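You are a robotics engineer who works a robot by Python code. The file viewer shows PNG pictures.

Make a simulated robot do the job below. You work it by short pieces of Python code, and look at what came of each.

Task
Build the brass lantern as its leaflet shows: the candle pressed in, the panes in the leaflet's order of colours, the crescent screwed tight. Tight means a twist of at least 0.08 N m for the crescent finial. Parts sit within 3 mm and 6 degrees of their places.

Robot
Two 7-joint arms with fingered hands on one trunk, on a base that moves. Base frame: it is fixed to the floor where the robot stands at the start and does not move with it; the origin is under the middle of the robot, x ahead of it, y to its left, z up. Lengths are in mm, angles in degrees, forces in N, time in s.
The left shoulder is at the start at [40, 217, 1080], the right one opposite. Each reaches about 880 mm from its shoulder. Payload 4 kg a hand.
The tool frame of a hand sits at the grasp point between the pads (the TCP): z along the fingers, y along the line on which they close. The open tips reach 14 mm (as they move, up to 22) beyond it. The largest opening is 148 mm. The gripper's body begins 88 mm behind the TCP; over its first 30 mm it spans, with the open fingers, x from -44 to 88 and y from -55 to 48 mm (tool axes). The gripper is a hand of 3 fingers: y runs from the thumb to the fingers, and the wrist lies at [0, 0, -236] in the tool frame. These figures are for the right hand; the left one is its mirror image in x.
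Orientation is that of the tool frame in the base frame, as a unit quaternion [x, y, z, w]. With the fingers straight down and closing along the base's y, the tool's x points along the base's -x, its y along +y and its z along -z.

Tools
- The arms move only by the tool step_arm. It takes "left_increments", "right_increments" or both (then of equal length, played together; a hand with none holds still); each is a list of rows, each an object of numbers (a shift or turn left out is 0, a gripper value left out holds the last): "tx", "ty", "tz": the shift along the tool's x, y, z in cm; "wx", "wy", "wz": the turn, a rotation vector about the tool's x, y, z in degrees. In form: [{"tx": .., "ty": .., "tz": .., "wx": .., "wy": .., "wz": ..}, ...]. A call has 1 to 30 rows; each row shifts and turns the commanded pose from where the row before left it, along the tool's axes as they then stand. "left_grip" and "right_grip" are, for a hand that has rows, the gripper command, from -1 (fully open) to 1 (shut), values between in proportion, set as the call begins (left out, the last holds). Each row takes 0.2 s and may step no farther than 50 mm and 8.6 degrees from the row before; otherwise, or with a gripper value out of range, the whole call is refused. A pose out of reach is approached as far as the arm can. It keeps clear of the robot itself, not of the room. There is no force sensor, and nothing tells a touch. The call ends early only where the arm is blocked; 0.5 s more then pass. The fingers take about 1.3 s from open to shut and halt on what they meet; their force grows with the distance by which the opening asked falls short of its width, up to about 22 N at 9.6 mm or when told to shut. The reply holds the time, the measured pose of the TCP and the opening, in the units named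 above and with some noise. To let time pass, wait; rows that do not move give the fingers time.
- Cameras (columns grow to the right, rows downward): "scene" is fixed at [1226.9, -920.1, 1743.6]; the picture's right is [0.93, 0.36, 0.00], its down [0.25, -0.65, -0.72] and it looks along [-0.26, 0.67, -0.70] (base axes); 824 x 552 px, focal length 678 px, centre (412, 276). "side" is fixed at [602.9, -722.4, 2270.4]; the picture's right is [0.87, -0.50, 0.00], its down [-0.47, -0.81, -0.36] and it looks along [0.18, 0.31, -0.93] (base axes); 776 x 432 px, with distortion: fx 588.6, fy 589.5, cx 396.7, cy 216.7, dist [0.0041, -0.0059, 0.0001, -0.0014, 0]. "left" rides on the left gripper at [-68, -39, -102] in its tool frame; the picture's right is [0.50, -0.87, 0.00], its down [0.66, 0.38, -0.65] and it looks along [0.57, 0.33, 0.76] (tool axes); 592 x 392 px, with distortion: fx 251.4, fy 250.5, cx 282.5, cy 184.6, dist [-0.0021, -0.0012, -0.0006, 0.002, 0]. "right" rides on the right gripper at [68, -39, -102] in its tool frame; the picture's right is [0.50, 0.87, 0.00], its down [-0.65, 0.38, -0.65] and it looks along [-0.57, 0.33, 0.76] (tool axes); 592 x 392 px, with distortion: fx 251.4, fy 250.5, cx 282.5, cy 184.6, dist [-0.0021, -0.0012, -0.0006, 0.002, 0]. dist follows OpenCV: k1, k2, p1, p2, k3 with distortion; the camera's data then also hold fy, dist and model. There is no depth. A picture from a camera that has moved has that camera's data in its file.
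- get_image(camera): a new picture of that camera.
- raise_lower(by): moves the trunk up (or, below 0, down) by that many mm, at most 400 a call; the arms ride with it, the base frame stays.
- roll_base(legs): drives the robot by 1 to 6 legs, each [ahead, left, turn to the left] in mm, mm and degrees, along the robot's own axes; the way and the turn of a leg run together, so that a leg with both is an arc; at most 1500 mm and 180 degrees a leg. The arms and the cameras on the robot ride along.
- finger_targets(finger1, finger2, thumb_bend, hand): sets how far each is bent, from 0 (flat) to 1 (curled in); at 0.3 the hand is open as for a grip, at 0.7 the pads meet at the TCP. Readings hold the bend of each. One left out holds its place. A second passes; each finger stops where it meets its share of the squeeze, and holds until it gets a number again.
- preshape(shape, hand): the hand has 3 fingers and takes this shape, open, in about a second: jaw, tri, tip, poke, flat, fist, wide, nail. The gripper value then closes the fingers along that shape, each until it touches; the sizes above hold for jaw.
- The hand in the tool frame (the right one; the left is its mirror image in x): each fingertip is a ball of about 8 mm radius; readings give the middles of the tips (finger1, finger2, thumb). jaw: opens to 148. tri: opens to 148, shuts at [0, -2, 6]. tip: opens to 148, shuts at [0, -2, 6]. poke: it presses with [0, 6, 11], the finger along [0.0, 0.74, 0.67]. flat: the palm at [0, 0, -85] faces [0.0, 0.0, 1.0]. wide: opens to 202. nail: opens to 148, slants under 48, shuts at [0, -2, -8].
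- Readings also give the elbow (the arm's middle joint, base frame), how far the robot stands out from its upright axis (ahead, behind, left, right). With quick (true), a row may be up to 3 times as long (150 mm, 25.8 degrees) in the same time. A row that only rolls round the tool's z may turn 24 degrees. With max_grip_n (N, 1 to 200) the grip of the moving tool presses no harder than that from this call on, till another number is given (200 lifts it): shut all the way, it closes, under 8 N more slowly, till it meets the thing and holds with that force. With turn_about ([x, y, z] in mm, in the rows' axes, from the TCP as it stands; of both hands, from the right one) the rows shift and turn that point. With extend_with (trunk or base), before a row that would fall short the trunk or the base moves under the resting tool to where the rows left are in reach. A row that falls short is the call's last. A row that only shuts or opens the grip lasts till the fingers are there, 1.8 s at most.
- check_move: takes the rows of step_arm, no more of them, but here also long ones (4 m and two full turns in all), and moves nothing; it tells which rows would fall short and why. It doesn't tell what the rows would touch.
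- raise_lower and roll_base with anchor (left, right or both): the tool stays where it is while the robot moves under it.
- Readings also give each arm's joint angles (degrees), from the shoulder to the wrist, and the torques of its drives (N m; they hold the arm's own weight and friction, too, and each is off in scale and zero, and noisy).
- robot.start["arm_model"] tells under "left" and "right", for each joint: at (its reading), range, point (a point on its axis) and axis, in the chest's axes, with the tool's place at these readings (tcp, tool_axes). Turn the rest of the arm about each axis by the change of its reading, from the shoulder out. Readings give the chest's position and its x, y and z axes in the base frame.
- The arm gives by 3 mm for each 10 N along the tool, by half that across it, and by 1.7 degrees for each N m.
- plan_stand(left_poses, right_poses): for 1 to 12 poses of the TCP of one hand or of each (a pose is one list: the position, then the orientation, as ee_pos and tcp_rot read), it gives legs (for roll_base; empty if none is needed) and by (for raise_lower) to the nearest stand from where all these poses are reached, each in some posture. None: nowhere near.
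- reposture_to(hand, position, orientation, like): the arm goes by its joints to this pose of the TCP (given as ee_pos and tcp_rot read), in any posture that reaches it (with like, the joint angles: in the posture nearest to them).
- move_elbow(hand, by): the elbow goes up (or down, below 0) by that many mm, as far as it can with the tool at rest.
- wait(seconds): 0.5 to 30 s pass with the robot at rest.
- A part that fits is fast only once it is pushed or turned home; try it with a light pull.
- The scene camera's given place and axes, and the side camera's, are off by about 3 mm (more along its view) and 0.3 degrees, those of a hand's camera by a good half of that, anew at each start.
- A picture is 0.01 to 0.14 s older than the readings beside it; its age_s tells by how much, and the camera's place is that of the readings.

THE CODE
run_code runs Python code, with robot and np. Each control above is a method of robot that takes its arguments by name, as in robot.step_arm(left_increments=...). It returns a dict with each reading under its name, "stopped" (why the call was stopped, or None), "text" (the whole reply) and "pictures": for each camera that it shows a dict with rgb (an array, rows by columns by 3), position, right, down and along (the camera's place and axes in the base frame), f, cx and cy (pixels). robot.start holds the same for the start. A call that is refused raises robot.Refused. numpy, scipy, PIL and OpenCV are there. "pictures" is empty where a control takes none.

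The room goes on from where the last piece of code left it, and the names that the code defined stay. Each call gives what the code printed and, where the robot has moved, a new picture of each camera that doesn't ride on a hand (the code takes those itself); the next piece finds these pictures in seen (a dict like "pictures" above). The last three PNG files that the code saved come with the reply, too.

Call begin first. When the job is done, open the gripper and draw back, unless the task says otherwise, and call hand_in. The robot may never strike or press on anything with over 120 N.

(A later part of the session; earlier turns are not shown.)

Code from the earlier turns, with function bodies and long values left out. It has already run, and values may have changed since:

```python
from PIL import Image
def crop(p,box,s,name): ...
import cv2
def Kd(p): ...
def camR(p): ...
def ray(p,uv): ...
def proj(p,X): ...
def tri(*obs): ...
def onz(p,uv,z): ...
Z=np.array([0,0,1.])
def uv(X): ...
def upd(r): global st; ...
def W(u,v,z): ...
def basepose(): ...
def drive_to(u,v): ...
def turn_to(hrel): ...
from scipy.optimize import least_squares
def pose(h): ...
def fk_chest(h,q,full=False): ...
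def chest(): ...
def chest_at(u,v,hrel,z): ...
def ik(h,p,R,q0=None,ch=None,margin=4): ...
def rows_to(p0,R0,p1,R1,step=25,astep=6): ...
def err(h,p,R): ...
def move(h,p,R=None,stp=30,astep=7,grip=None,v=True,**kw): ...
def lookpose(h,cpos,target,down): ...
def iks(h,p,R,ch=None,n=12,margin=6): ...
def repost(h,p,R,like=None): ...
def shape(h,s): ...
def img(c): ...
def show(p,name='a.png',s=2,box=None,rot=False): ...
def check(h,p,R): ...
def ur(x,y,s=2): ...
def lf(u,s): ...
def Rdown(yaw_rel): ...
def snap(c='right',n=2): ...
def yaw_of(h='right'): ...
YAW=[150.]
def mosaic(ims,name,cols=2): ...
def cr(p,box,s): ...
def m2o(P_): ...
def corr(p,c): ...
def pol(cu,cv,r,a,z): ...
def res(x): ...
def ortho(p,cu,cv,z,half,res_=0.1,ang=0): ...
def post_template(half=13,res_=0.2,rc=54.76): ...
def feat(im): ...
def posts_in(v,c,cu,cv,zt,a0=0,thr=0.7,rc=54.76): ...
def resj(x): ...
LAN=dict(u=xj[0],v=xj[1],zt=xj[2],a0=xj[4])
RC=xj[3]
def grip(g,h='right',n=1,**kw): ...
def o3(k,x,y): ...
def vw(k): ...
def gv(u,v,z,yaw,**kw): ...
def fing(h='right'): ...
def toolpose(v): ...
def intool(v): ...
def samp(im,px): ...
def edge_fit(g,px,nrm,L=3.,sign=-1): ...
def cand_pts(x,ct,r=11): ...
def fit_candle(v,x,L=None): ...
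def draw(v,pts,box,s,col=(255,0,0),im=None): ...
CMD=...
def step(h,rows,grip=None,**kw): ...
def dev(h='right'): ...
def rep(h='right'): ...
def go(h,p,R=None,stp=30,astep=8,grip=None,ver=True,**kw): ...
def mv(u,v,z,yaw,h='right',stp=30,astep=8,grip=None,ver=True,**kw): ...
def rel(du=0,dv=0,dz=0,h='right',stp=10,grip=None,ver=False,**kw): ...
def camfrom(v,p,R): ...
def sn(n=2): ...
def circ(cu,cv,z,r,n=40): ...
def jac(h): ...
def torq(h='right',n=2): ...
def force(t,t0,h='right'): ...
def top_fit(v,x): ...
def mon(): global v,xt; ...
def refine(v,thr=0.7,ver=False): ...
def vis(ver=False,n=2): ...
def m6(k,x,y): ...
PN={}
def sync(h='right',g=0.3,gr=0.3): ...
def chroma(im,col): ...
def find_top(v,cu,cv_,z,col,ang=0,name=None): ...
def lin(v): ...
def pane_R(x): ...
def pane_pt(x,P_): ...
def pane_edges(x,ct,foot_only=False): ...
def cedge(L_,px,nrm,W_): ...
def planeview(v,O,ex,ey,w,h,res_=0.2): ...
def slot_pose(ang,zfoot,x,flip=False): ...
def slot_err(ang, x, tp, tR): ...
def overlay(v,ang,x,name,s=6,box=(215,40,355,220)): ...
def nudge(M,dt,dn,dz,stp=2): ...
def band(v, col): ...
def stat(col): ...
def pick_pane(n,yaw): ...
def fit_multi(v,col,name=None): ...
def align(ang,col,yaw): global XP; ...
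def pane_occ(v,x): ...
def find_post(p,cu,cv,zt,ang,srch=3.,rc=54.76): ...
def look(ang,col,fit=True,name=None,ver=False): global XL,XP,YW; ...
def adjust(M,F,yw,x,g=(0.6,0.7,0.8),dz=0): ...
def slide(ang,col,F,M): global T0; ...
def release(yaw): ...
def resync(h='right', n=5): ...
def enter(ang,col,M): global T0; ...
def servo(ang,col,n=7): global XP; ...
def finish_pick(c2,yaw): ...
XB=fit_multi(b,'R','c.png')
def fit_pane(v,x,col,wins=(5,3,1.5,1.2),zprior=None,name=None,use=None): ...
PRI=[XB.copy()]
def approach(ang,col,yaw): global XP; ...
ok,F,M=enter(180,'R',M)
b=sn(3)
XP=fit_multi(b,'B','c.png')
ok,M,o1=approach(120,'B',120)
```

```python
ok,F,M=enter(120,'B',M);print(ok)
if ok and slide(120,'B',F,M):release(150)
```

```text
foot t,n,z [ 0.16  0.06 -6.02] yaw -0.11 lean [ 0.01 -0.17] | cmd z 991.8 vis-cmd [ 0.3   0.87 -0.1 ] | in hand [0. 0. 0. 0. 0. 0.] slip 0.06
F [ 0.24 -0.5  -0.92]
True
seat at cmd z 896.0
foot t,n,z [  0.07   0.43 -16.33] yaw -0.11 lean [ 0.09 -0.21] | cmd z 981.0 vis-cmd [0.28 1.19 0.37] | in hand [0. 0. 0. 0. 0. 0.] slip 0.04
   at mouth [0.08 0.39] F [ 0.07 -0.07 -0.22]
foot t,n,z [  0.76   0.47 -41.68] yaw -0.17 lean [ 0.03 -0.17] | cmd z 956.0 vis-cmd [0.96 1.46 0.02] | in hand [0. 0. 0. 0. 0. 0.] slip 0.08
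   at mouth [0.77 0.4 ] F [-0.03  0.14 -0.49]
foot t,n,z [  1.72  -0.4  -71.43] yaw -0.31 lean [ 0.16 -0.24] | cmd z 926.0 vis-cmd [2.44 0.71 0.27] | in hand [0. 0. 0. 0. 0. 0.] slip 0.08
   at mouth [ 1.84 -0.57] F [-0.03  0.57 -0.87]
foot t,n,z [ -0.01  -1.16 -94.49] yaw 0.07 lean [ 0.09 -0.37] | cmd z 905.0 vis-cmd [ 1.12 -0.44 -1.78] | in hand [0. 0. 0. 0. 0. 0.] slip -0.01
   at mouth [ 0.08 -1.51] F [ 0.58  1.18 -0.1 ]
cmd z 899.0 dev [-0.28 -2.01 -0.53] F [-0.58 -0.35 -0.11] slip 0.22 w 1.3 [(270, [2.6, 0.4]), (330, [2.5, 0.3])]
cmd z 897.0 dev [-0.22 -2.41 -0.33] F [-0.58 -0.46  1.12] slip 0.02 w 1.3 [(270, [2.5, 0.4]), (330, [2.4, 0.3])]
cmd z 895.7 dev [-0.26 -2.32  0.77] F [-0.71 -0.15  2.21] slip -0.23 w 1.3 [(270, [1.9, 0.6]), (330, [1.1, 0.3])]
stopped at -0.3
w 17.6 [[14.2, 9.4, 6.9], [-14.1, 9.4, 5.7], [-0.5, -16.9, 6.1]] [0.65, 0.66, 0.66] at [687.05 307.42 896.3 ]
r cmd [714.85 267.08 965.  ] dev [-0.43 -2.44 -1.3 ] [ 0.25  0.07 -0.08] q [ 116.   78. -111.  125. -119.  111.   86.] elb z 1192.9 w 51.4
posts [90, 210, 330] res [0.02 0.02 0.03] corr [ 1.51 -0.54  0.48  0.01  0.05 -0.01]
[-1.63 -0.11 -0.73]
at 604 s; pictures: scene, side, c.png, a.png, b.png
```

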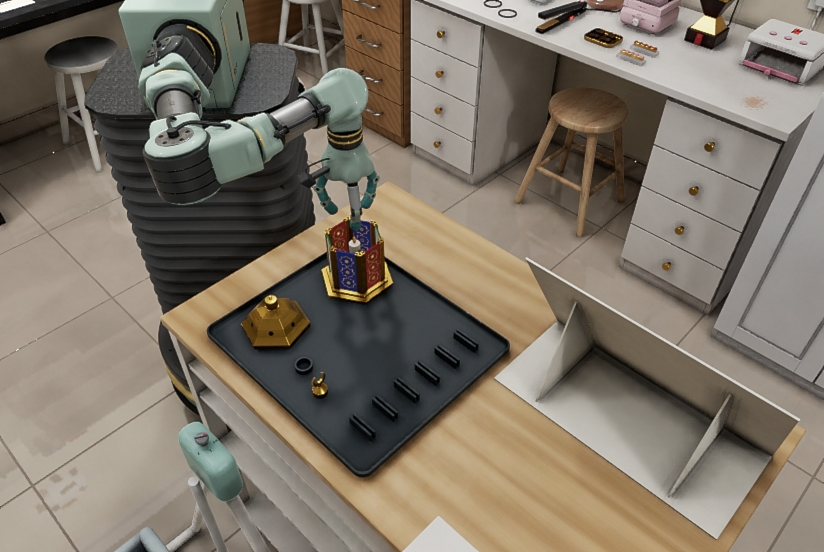

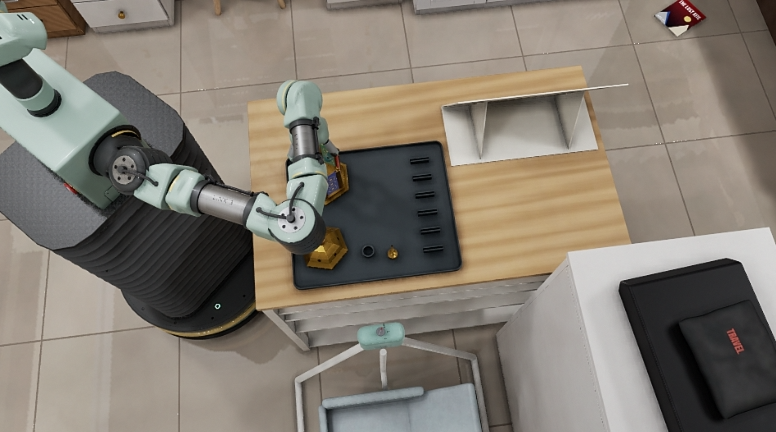

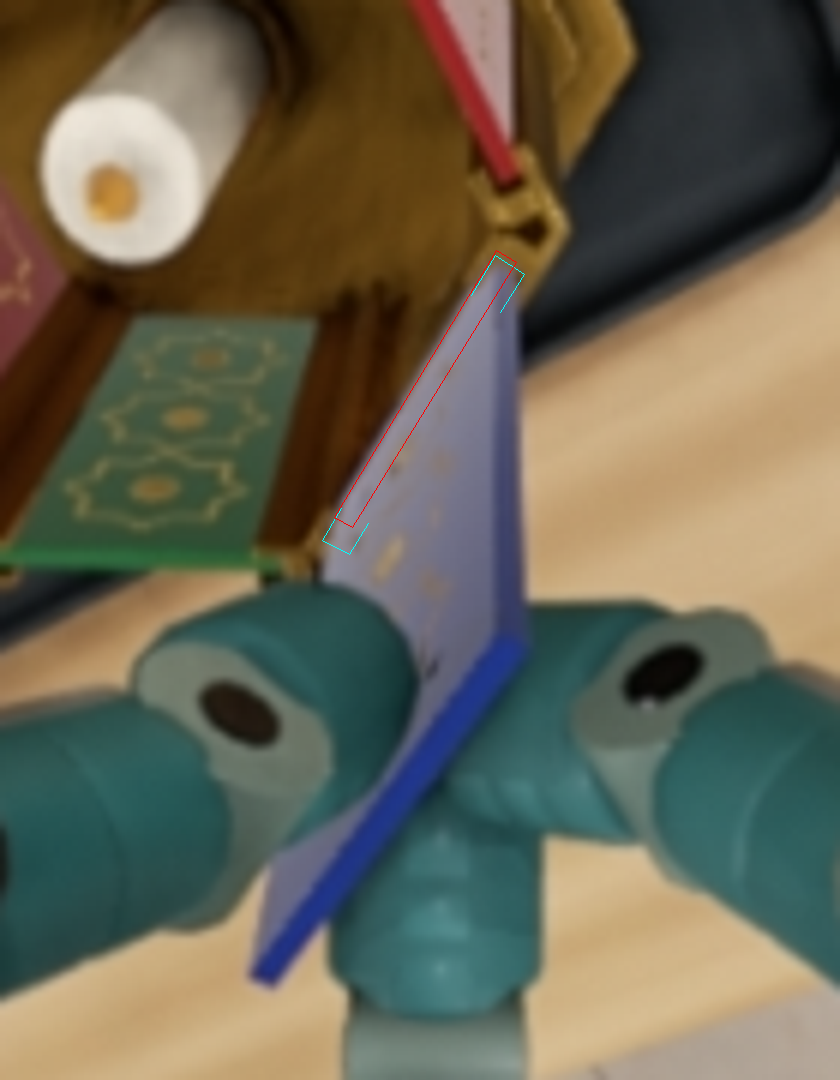

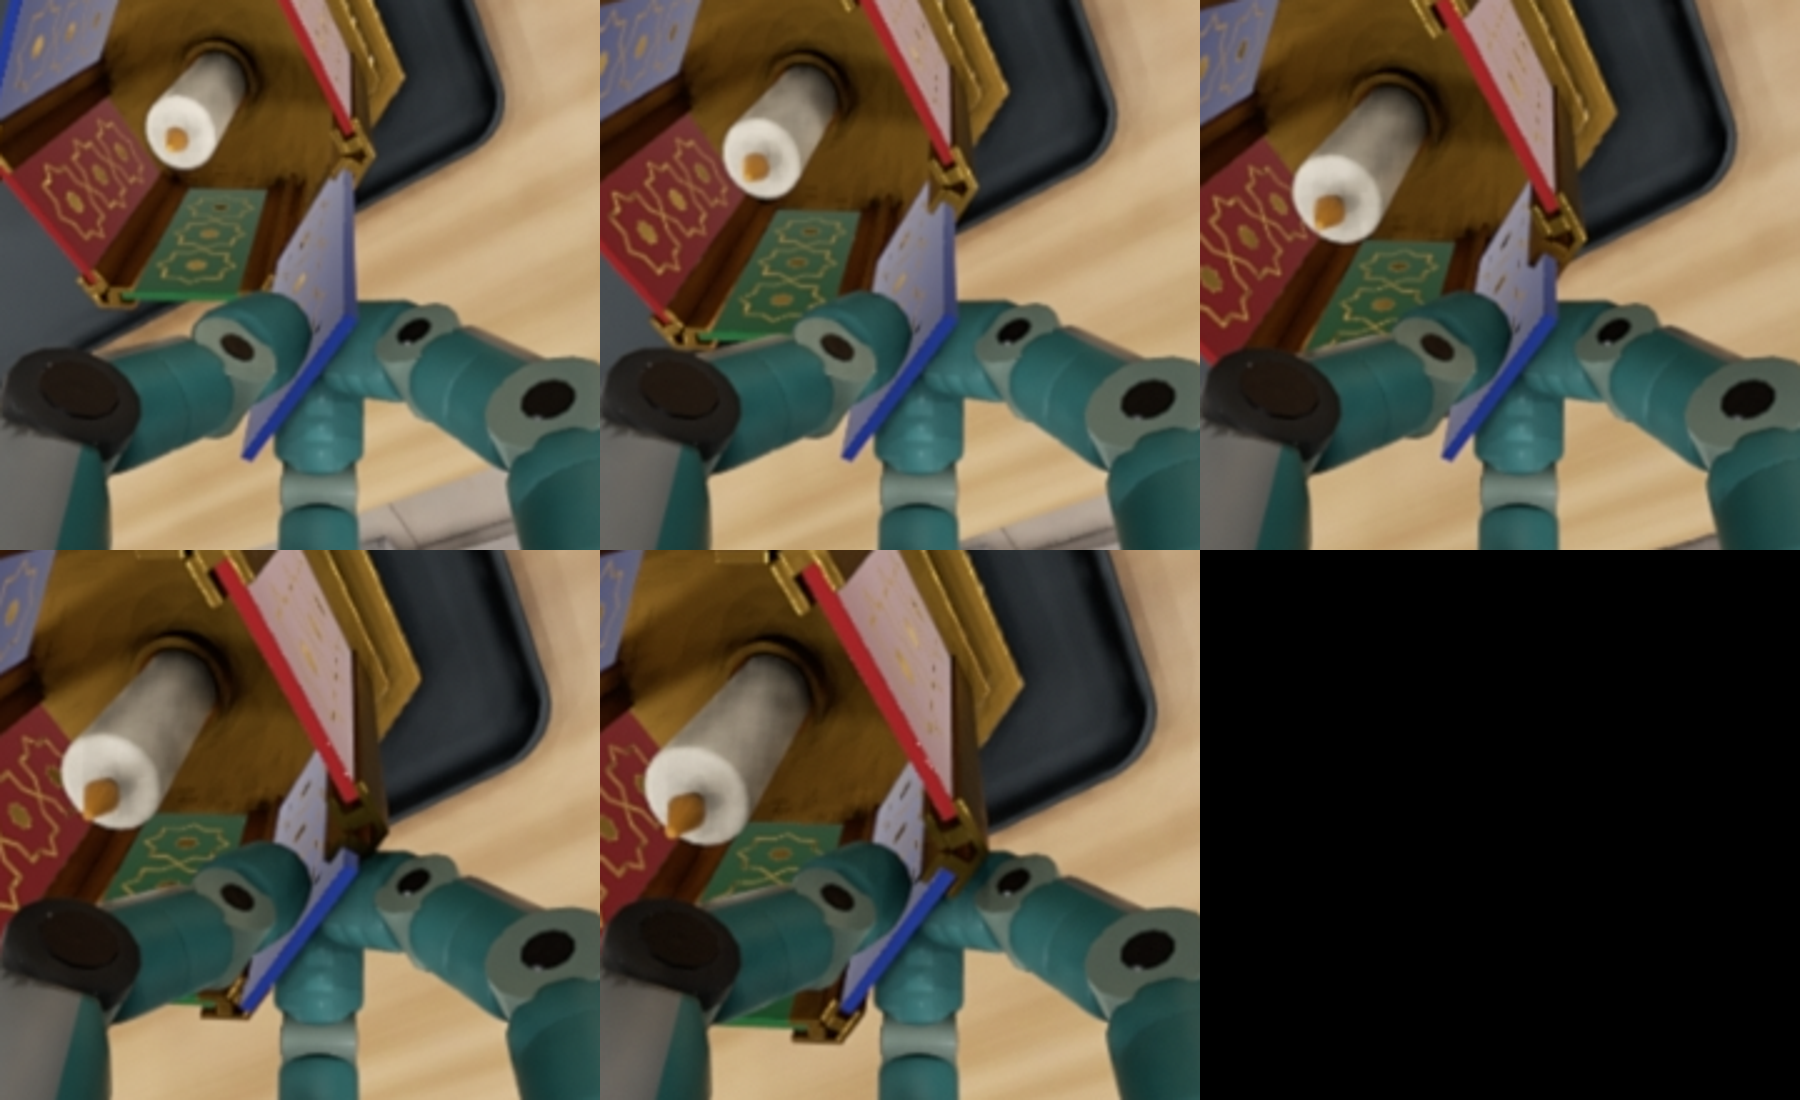

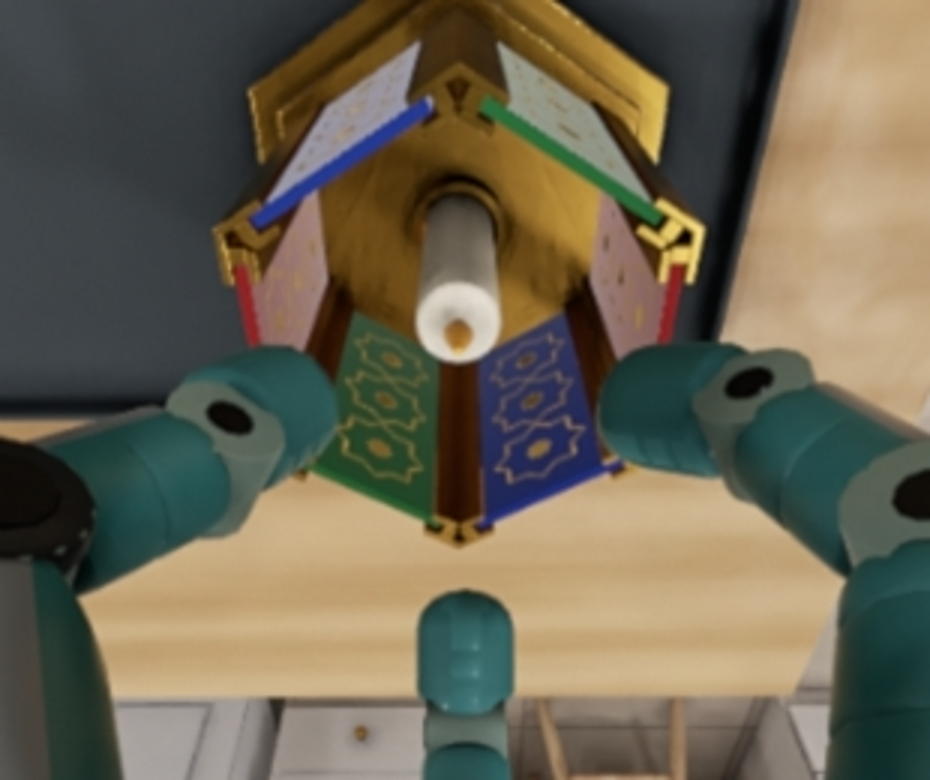

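```python
PRI[0]=None;LV=[]
for y in(150,240,330):
    mv(LAN['u'],LAN['v'],950,y,grip=-1,ver=False);sync();upd(robot.wait(seconds=0.5));LV.append(sn(3))
ob=[(v,posts_in(v,np.zeros(6),LAN['u'],LAN['v'],LAN['zt'],LAN['a0'],0.6,RC)) for v in LV];print([len(o) for v,o in ob])
def f(x):
    r=[]
    for k,(v,o) in enumerate(ob):
        d=x[4+6*k:10+6*k];p=corr(v,d)
        for a_,px,sc,X in o:r+=list((proj(p,pol(x[0],x[1],RC,a_+x[3],x[2]))[0]-px)/0.15)
        r+=list(d[:3]/0.6)+list(d[3:]/0.12)
    return np.array(r)
s=least_squares(f,np.r_[LAN['u'],LAN['v'],LAN['zt'],LAN['a0'],np.zeros(18)],loss='soft_l1');print(s.x[:4],LAN)
LAN['u'],LAN['v'],LAN['a0']=s.x[0],s.x[1],s.x[3]
LVr=[refine(v,0.6) for v in LV]
for ang,col in[(0,'R'),(60,'G'),(120,'B'),(180,'R'),(240,'G'),(300,'B')]:
    c=uv(pol(LAN['u'],LAN['v'],48,ang,899.5));out=[]
    for v in LVr:
        c1,a_,sc=find_top(v,*c,col,ang+90);out.append((round(float((W(*c1)-W(*c))@pol(0,0,1,ang,0)),1),round(float(sc),2)))
    print(ang,col,'top edge radial offset if top is at 899.5:',out)
im=ortho(LVr[1],LAN['u'],LAN['v'],901,70,0.15);Image.fromarray(im).save('a.png')
RV=[]
mv(720,160,990,300)
for y in(330,240,150):
    mv(698,76,925,y);sync();upd(robot.wait(seconds=0.5));RV.append(sn(3))
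mosaic([cr(v,(170,10,400,230),3.4) for v in RV],'b.png',2)
```

```text
[6, 6, 6]
[715.89 266.44 902.41   0.15] {'u': np.float64(714.8467114319684), 'v': np.float64(267.08115688351654), 'zt': np.float64(902.1059025475456), 'a0': np.float64(0.07679587708485741)}
0 R top edge radial offset if top is at 899.5: [(0.8, 0.44), (0.0, 0.4), (0.8, 0.44)]
60 G top edge radial offset if top is at 899.5: [(-0.8, 0.3), (-0.1, 0.54), (-0.1, 0.56)]
120 B top edge radial offset if top is at 899.5: [(-0.2, 0.51), (0.0, 0.54), (0.2, 0.91)]
180 R top edge radial offset if top is at 899.5: [(1.0, 0.48), (0.2, 0.21), (0.8, 0.46)]
240 G top edge radial offset if top is at 899.5: [(0.1, 0.54), (0.4, 0.4), (0.1, 0.28)]
300 B top edge radial offset if top is at 899.5: [(0.3, 0.92), (0.4, 0.85), (1.1, 0.47)]
r cmd [720. 160. 990.] dev [ 0.   -0.79  0.1 ] [0.   0.   0.08] q [ 135.   95. -115.  126. -134.  138.  -94.] elb z 1135.0 w 146.3
r cmd [698.  76. 925.] dev [ 0.61 -1.68  0.  ] [ 0.08 -0.09 -0.08] q [ 119.  113. -106.  130. -140.  132. -134.] elb z 1092.2 w 146.3
r cmd [698.  76. 925.] dev [ 0.57 -1.58 -0.5 ] [ 0.01  0.11 -0.03] q [ 119.  113. -106.  130. -140.  132.  -45.] elb z 1089.3 w 146.3
r cmd [698.  76. 925.] dev [ 0.61 -1.68 -0.4 ] [ 0.08 -0.09 -0.08] q [ 117.  112. -104.  130. -140.  133.   45.] elb z 1090.2 w 146.3
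at 623 s; pictures: scene, side, a.png, b.png
```

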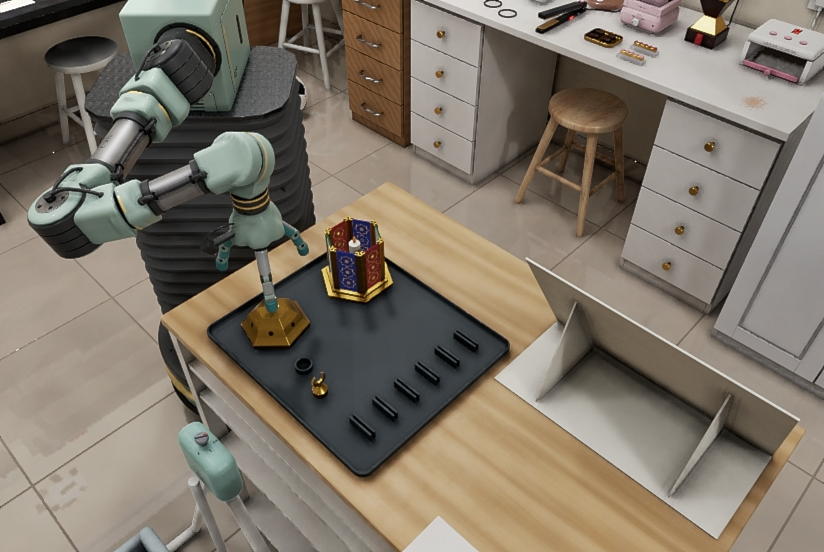

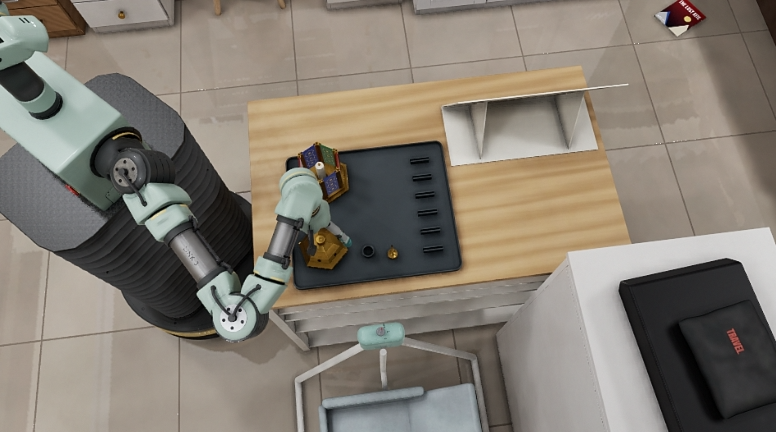

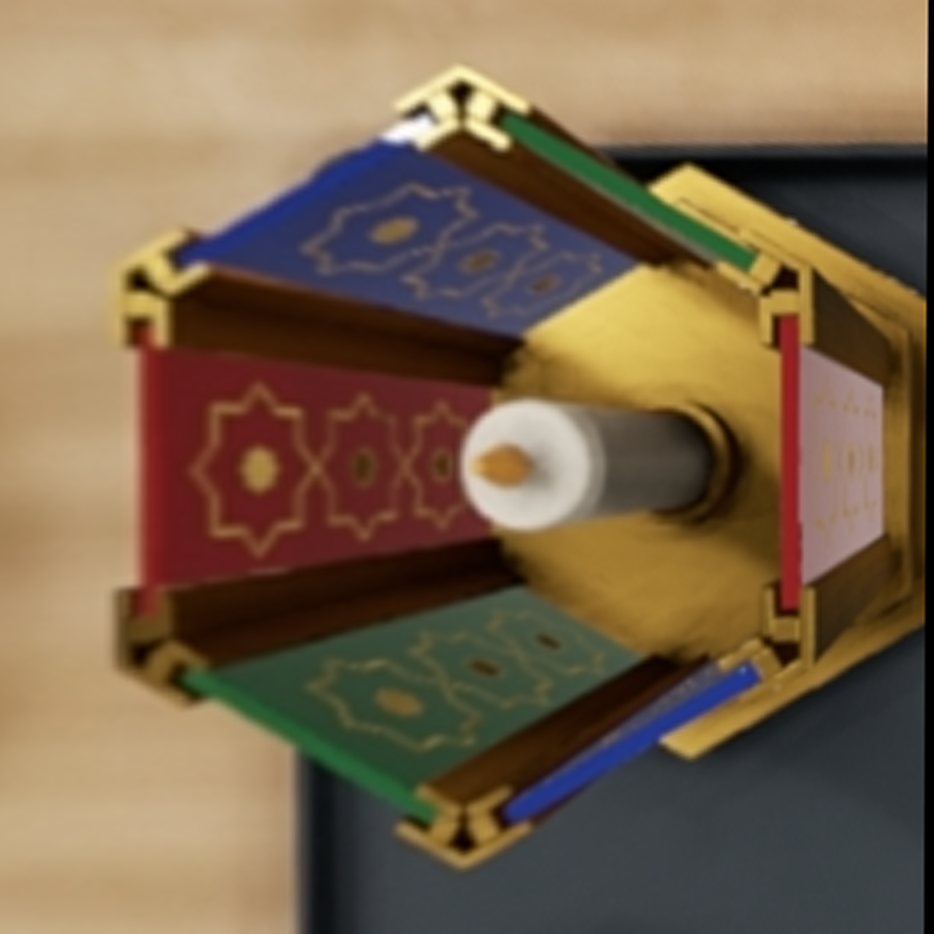

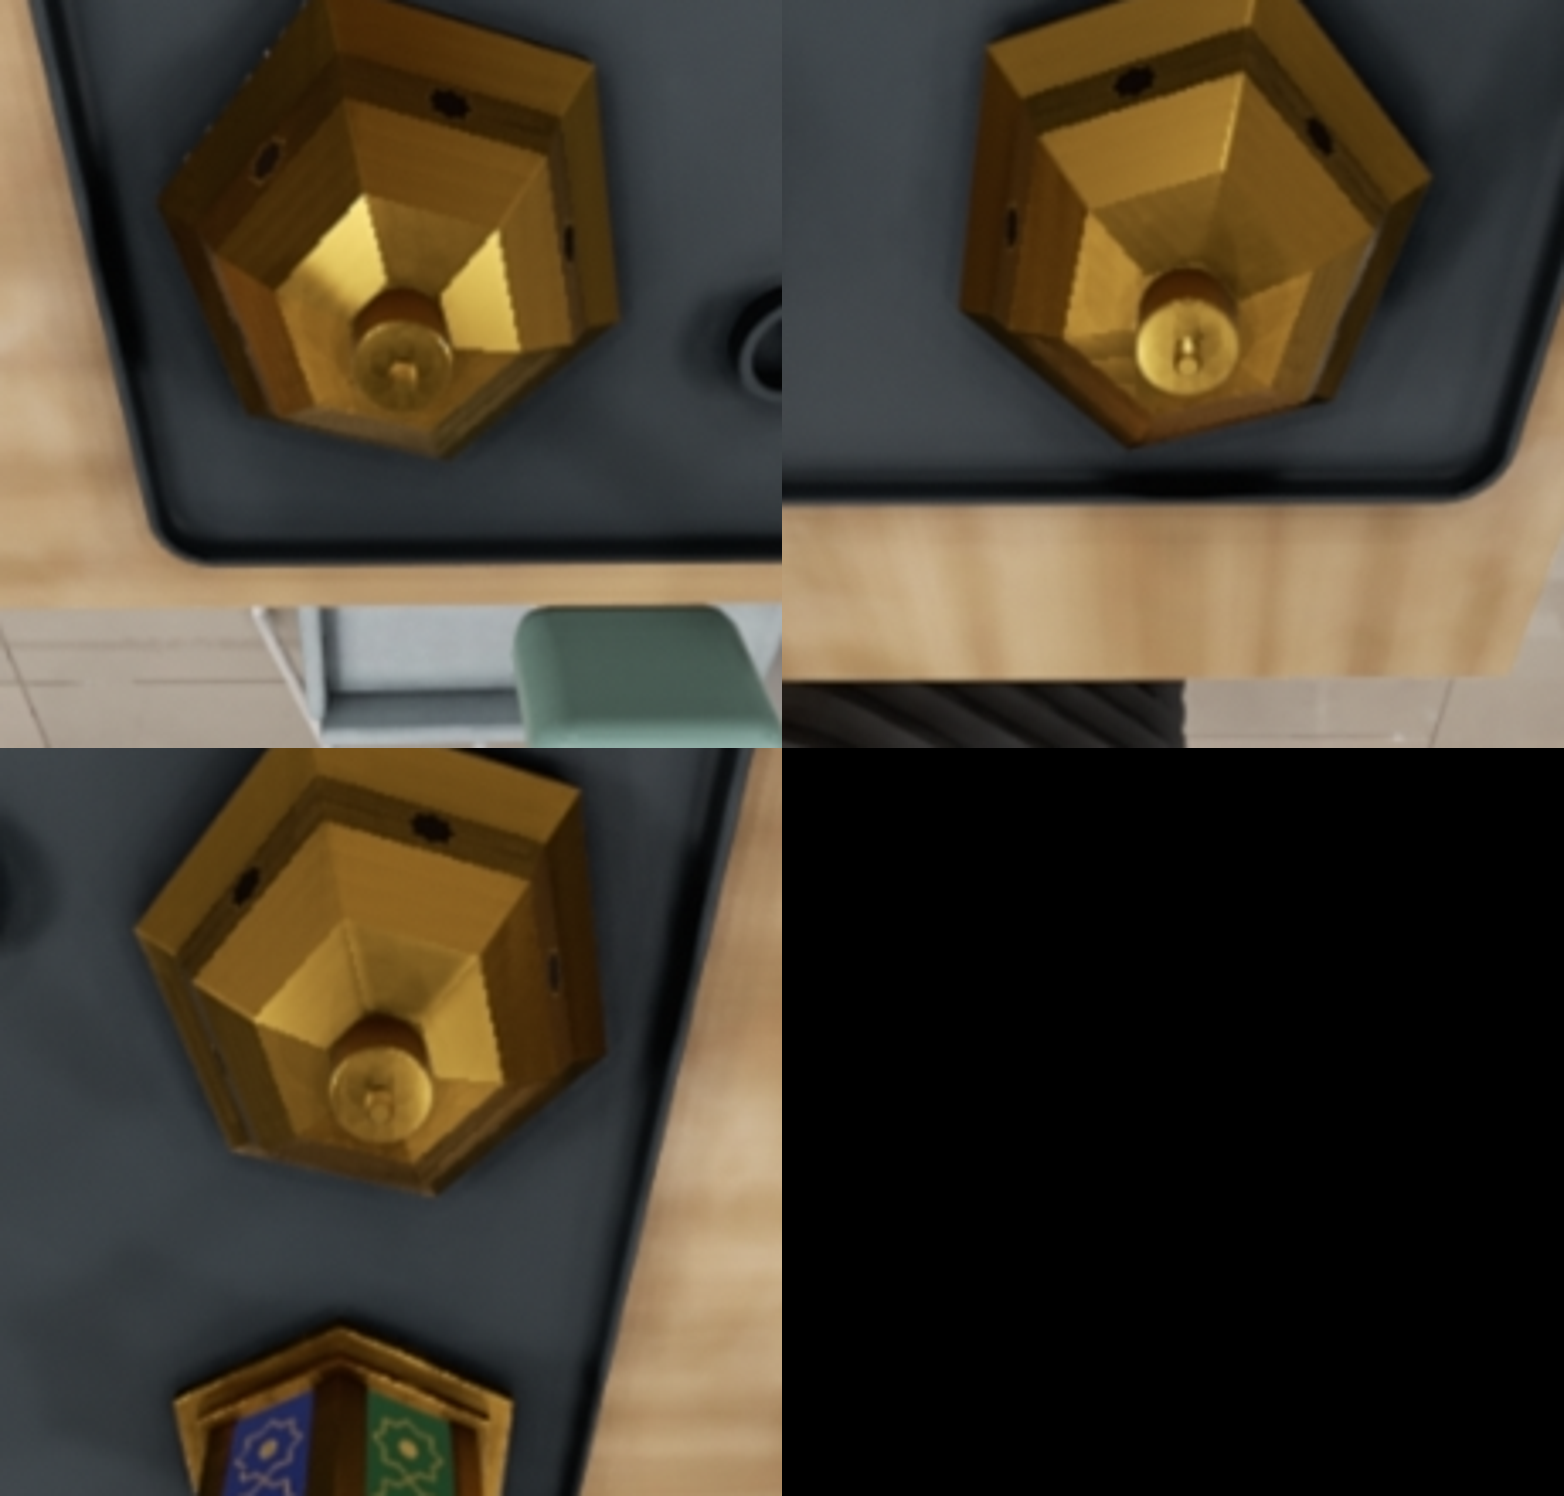

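```python
def m3(x,y):return np.array([170+(x%782)/3.4,10+(y%748)/3.4])
cor={0:[(594,64),(619,321),(443,461),(247,411),(159,202)],1:[(987,46),(1432,177),(1334,400),(1131,450),(959,308)],2:[(580,790),(605,1052),(435,1197),(232,1150),(134,930)]}
X,e=tri((RV[0],m3(404,365)),(RV[1],m3(1187,347)),(RV[2],m3(381,1093)));KN=uv(X);print('knob',KN,e)
X,e=tri((RV[0],m3(405,378)),(RV[1],m3(1188,364)),(RV[2],m3(378,1107)));print('stud',uv(X),e)
def f(x):
    r=[]
    for k,pts in cor.items():
        H=proj(RV[k],[pol(x[0],x[1],x[3],x[4]+60*i,x[2]) for i in range(6)])
        for p_ in pts:d=H-m3(*p_);r+=list(d[np.linalg.norm(d,axis=1).argmin()])
    return r
s=min([least_squares(f,[KN[0],KN[1],793,66,a]) for a in(0,15,30,45)],key=lambda s:s.cost);RF=s.x;print(RF,np.round(s.fun,1))
ims=[ortho(v,KN[0],KN[1],KN[2],25,0.1) for v in RV]
for i in ims:cv2.circle(i,(250,250),110,(255,0,0),1)
mosaic([Image.fromarray(i) for i in ims],'a.png',3)
# a low view from the tray's middle
p,R=lookpose('right',W(900,110,905),W(698,76,835),Z);print(uv(p),R.T@Z)
p2,R2=lookpose('right',W(700,-125,905),W(698,76,835),Z);print(uv(p2),R2.T@Z)
```

```text
knob [700.56  73.06 856.72] [0.34 0.39 0.11]
stud [700.66  73.12 863.73] [0.66 0.93 0.65]
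[700.41  73.06 795.04  65.01  45.33] [ 0.3  0.7  0.1  0.2  2.  -0.   0.3  1.2 -0.5 -0.5 -0.1  0.1 -0.7 -0.1 -0.4 -0.2 -1.2 -0.4 -0.2  0.1  0.  -0.   0.7  0.2  0.6 -0.4  0.  -0.4  0.8 -0.6]
[783.27  91.03 855.88] [-0.44  0.25 -0.86]
[699.49  -7.02 855.19] [-0.43  0.25 -0.87]
at 623 s; pictures: a.png
```

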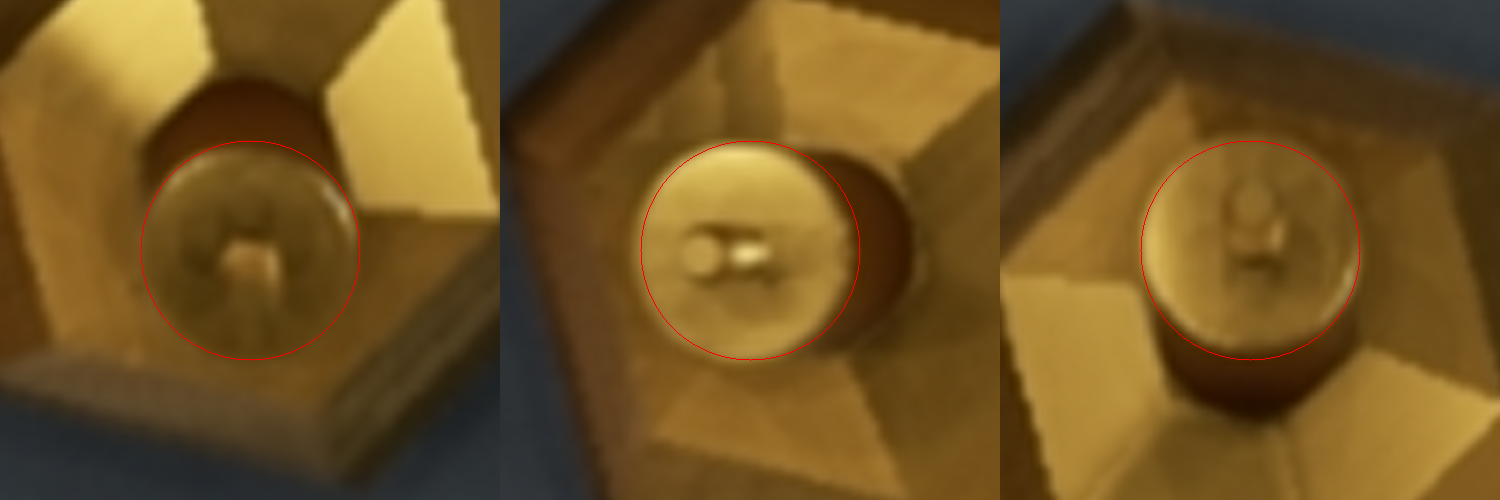

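```python
GO=np.array([-0.5,-0.7,0])
gv(700.5,73.06,900,255.2,grip=0.4);sync();upd(robot.wait(seconds=0.5));a=sn()
def find_circle(v,cu,cv_,z,r,angs=None,fitz=False):
    L_=lin(v);x=np.array([cu,cv_,z]);A=np.arange(0,360,10.) if angs is None else np.array(angs,float)
    P3=lambda y,rr:np.array([pol(y[0],y[1],rr,a_,y[2]) for a_ in A])
    for W_ in(3,1.5,1.2):
        o=proj(v,P3(x,r));n=proj(v,P3(x,r+0.5))-o;n/=np.linalg.norm(n,axis=1)[:,None];e,w=cedge(L_,o,n,W_)
        s=least_squares(lambda y:np.r_[((proj(v,P3(y,r))-e)*n).sum(1),(y[2]-z)*(0.02 if fitz else 30)],x,loss='soft_l1',f_scale=0.25);x=s.x
    return x,np.median(np.abs(s.fun[:-1]))
c,e=find_circle(a,700.5,73.06,858,11);print(c,e,find_circle(a,700.5,73.06,858,11,fitz=True))
gv(c[0],c[1],875,255.2,stp=8);upd(robot.wait(seconds=0.5));a1=sn();c,e=find_circle(a1,*c,11);print(c,e)
gv(c[0],c[1],857,255.2,stp=5);upd(robot.wait(seconds=0.5));a2=sn();print(find_circle(a2,*c,11))
mosaic([cr(x,(170,30,400,260),3.4) for x in(a1,a2)],'a.png')
```

```text
r cmd [700.8   72.26 900.  ] dev [ 0.4  -0.41 -0.1 ] [0.11 0.01 0.08] q [  98.  112.  -97.  129. -129.  112.  -49.] elb z 1129.5 w 43.2
[700.05  72.9  858.  ] 0.429982250312502 (array([697.16,  72.19, 852.45]), np.float64(0.2358030856897276))
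r cmd [700.35  72.09 875.  ] dev [1.15 0.32 0.3 ] [ 0.   -0.   -0.07] q [  97.  112. -102.  129. -129.  106.  -46.] elb z 1127.2 w 43.2
[699.89  72.33 858.  ] 0.4684825394246357
r cmd [700.2   71.53 857.  ] dev [0.9  0.05 0.5 ] [-0.   -0.   -0.07] q [  97.  112. -106.  128. -129.  102.  -44.] elb z 1126.7 w 43.2
(array([700.53,  72.16, 858.  ]), np.float64(0.5394318023538234))
at 631 s; pictures: scene, side, a.png
```

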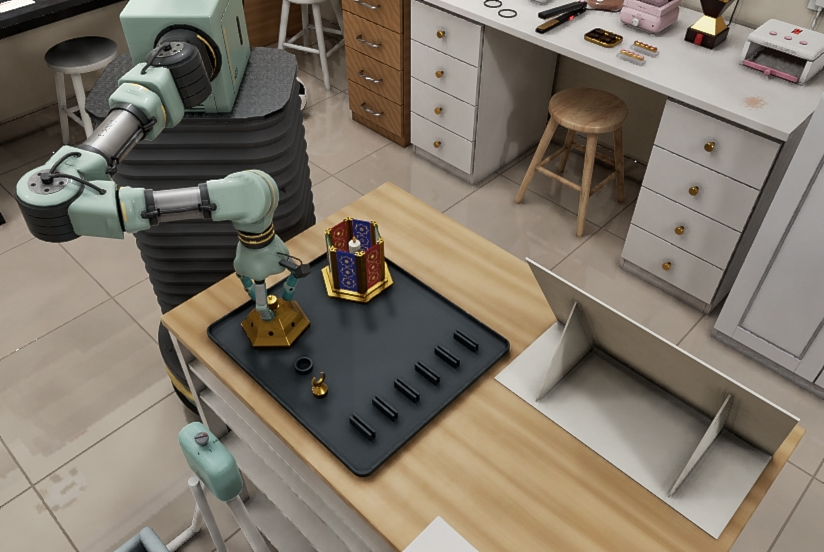

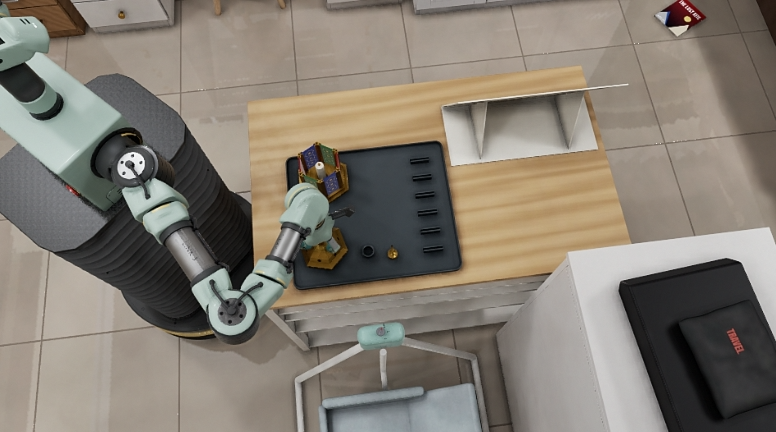

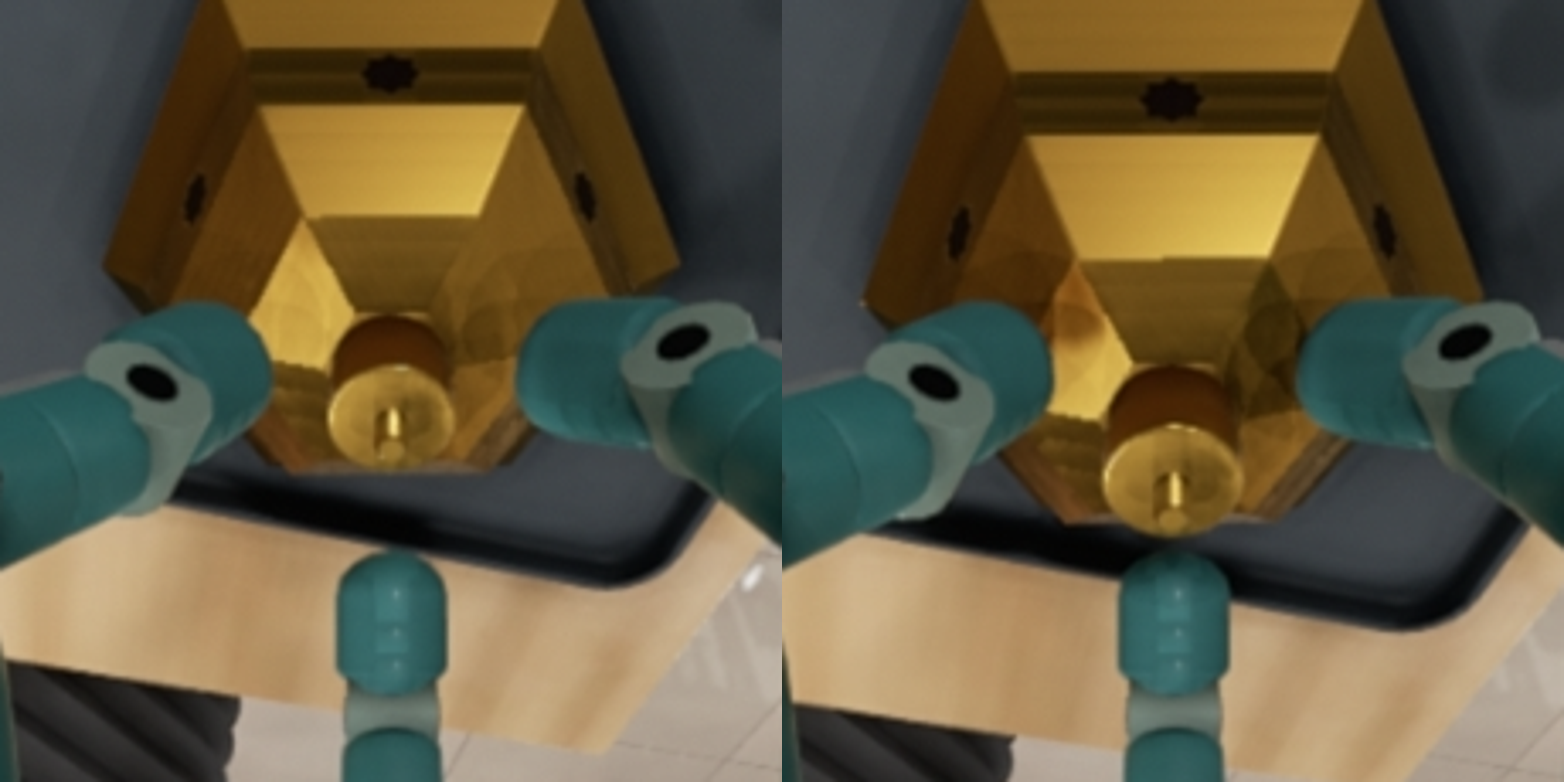

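```python
T0=torq()
grip(1,max_grip_n=5);upd(robot.wait(seconds=1));fing();r1=sn()
grip(1,max_grip_n=22);upd(robot.wait(seconds=0.5));fing();r2=sn()
rel(0,0,12,stp=3);print(force(torq(),T0));fing();r3=sn()
rel(0,0,30,stp=6);print(force(torq(),T0));fing();r4=sn(3)
mosaic([cr(x,(170,0,400,230),3.4) for x in(a2,r2,r3,r4)],'a.png')
```

```text
w 18.3 [[15.7, 8.9, 6.3], [-16.0, 9.3, 6.6], [0.8, -15.6, 5.4]] [0.65, 0.65, 0.65] at [701.06  71.67 857.3 ]
w 17.9 [[14.3, 9.2, 6.3], [-14.5, 9.0, 5.3], [-0.3, -14.2, 4.8]] [0.66, 0.66, 0.66] at [700.72  71.96 857.8 ]
[-0.06 -0.64 -0.71]
w 18.3 [[14.7, 8.8, 4.8], [-14.5, 9.0, 5.3], [-0.3, -14.2, 4.8]] [0.66, 0.66, 0.66] at [700.29  72.43 868.8 ]
[-0.12  0.28 -1.31]
w 17.7 [[14.7, 8.8, 4.8], [-14.5, 9.0, 5.3], [0.2, -13.2, 5.6]] [0.66, 0.66, 0.66] at [701.15  72.47 899.8 ]
at 641 s; pictures: scene, side, a.png
```

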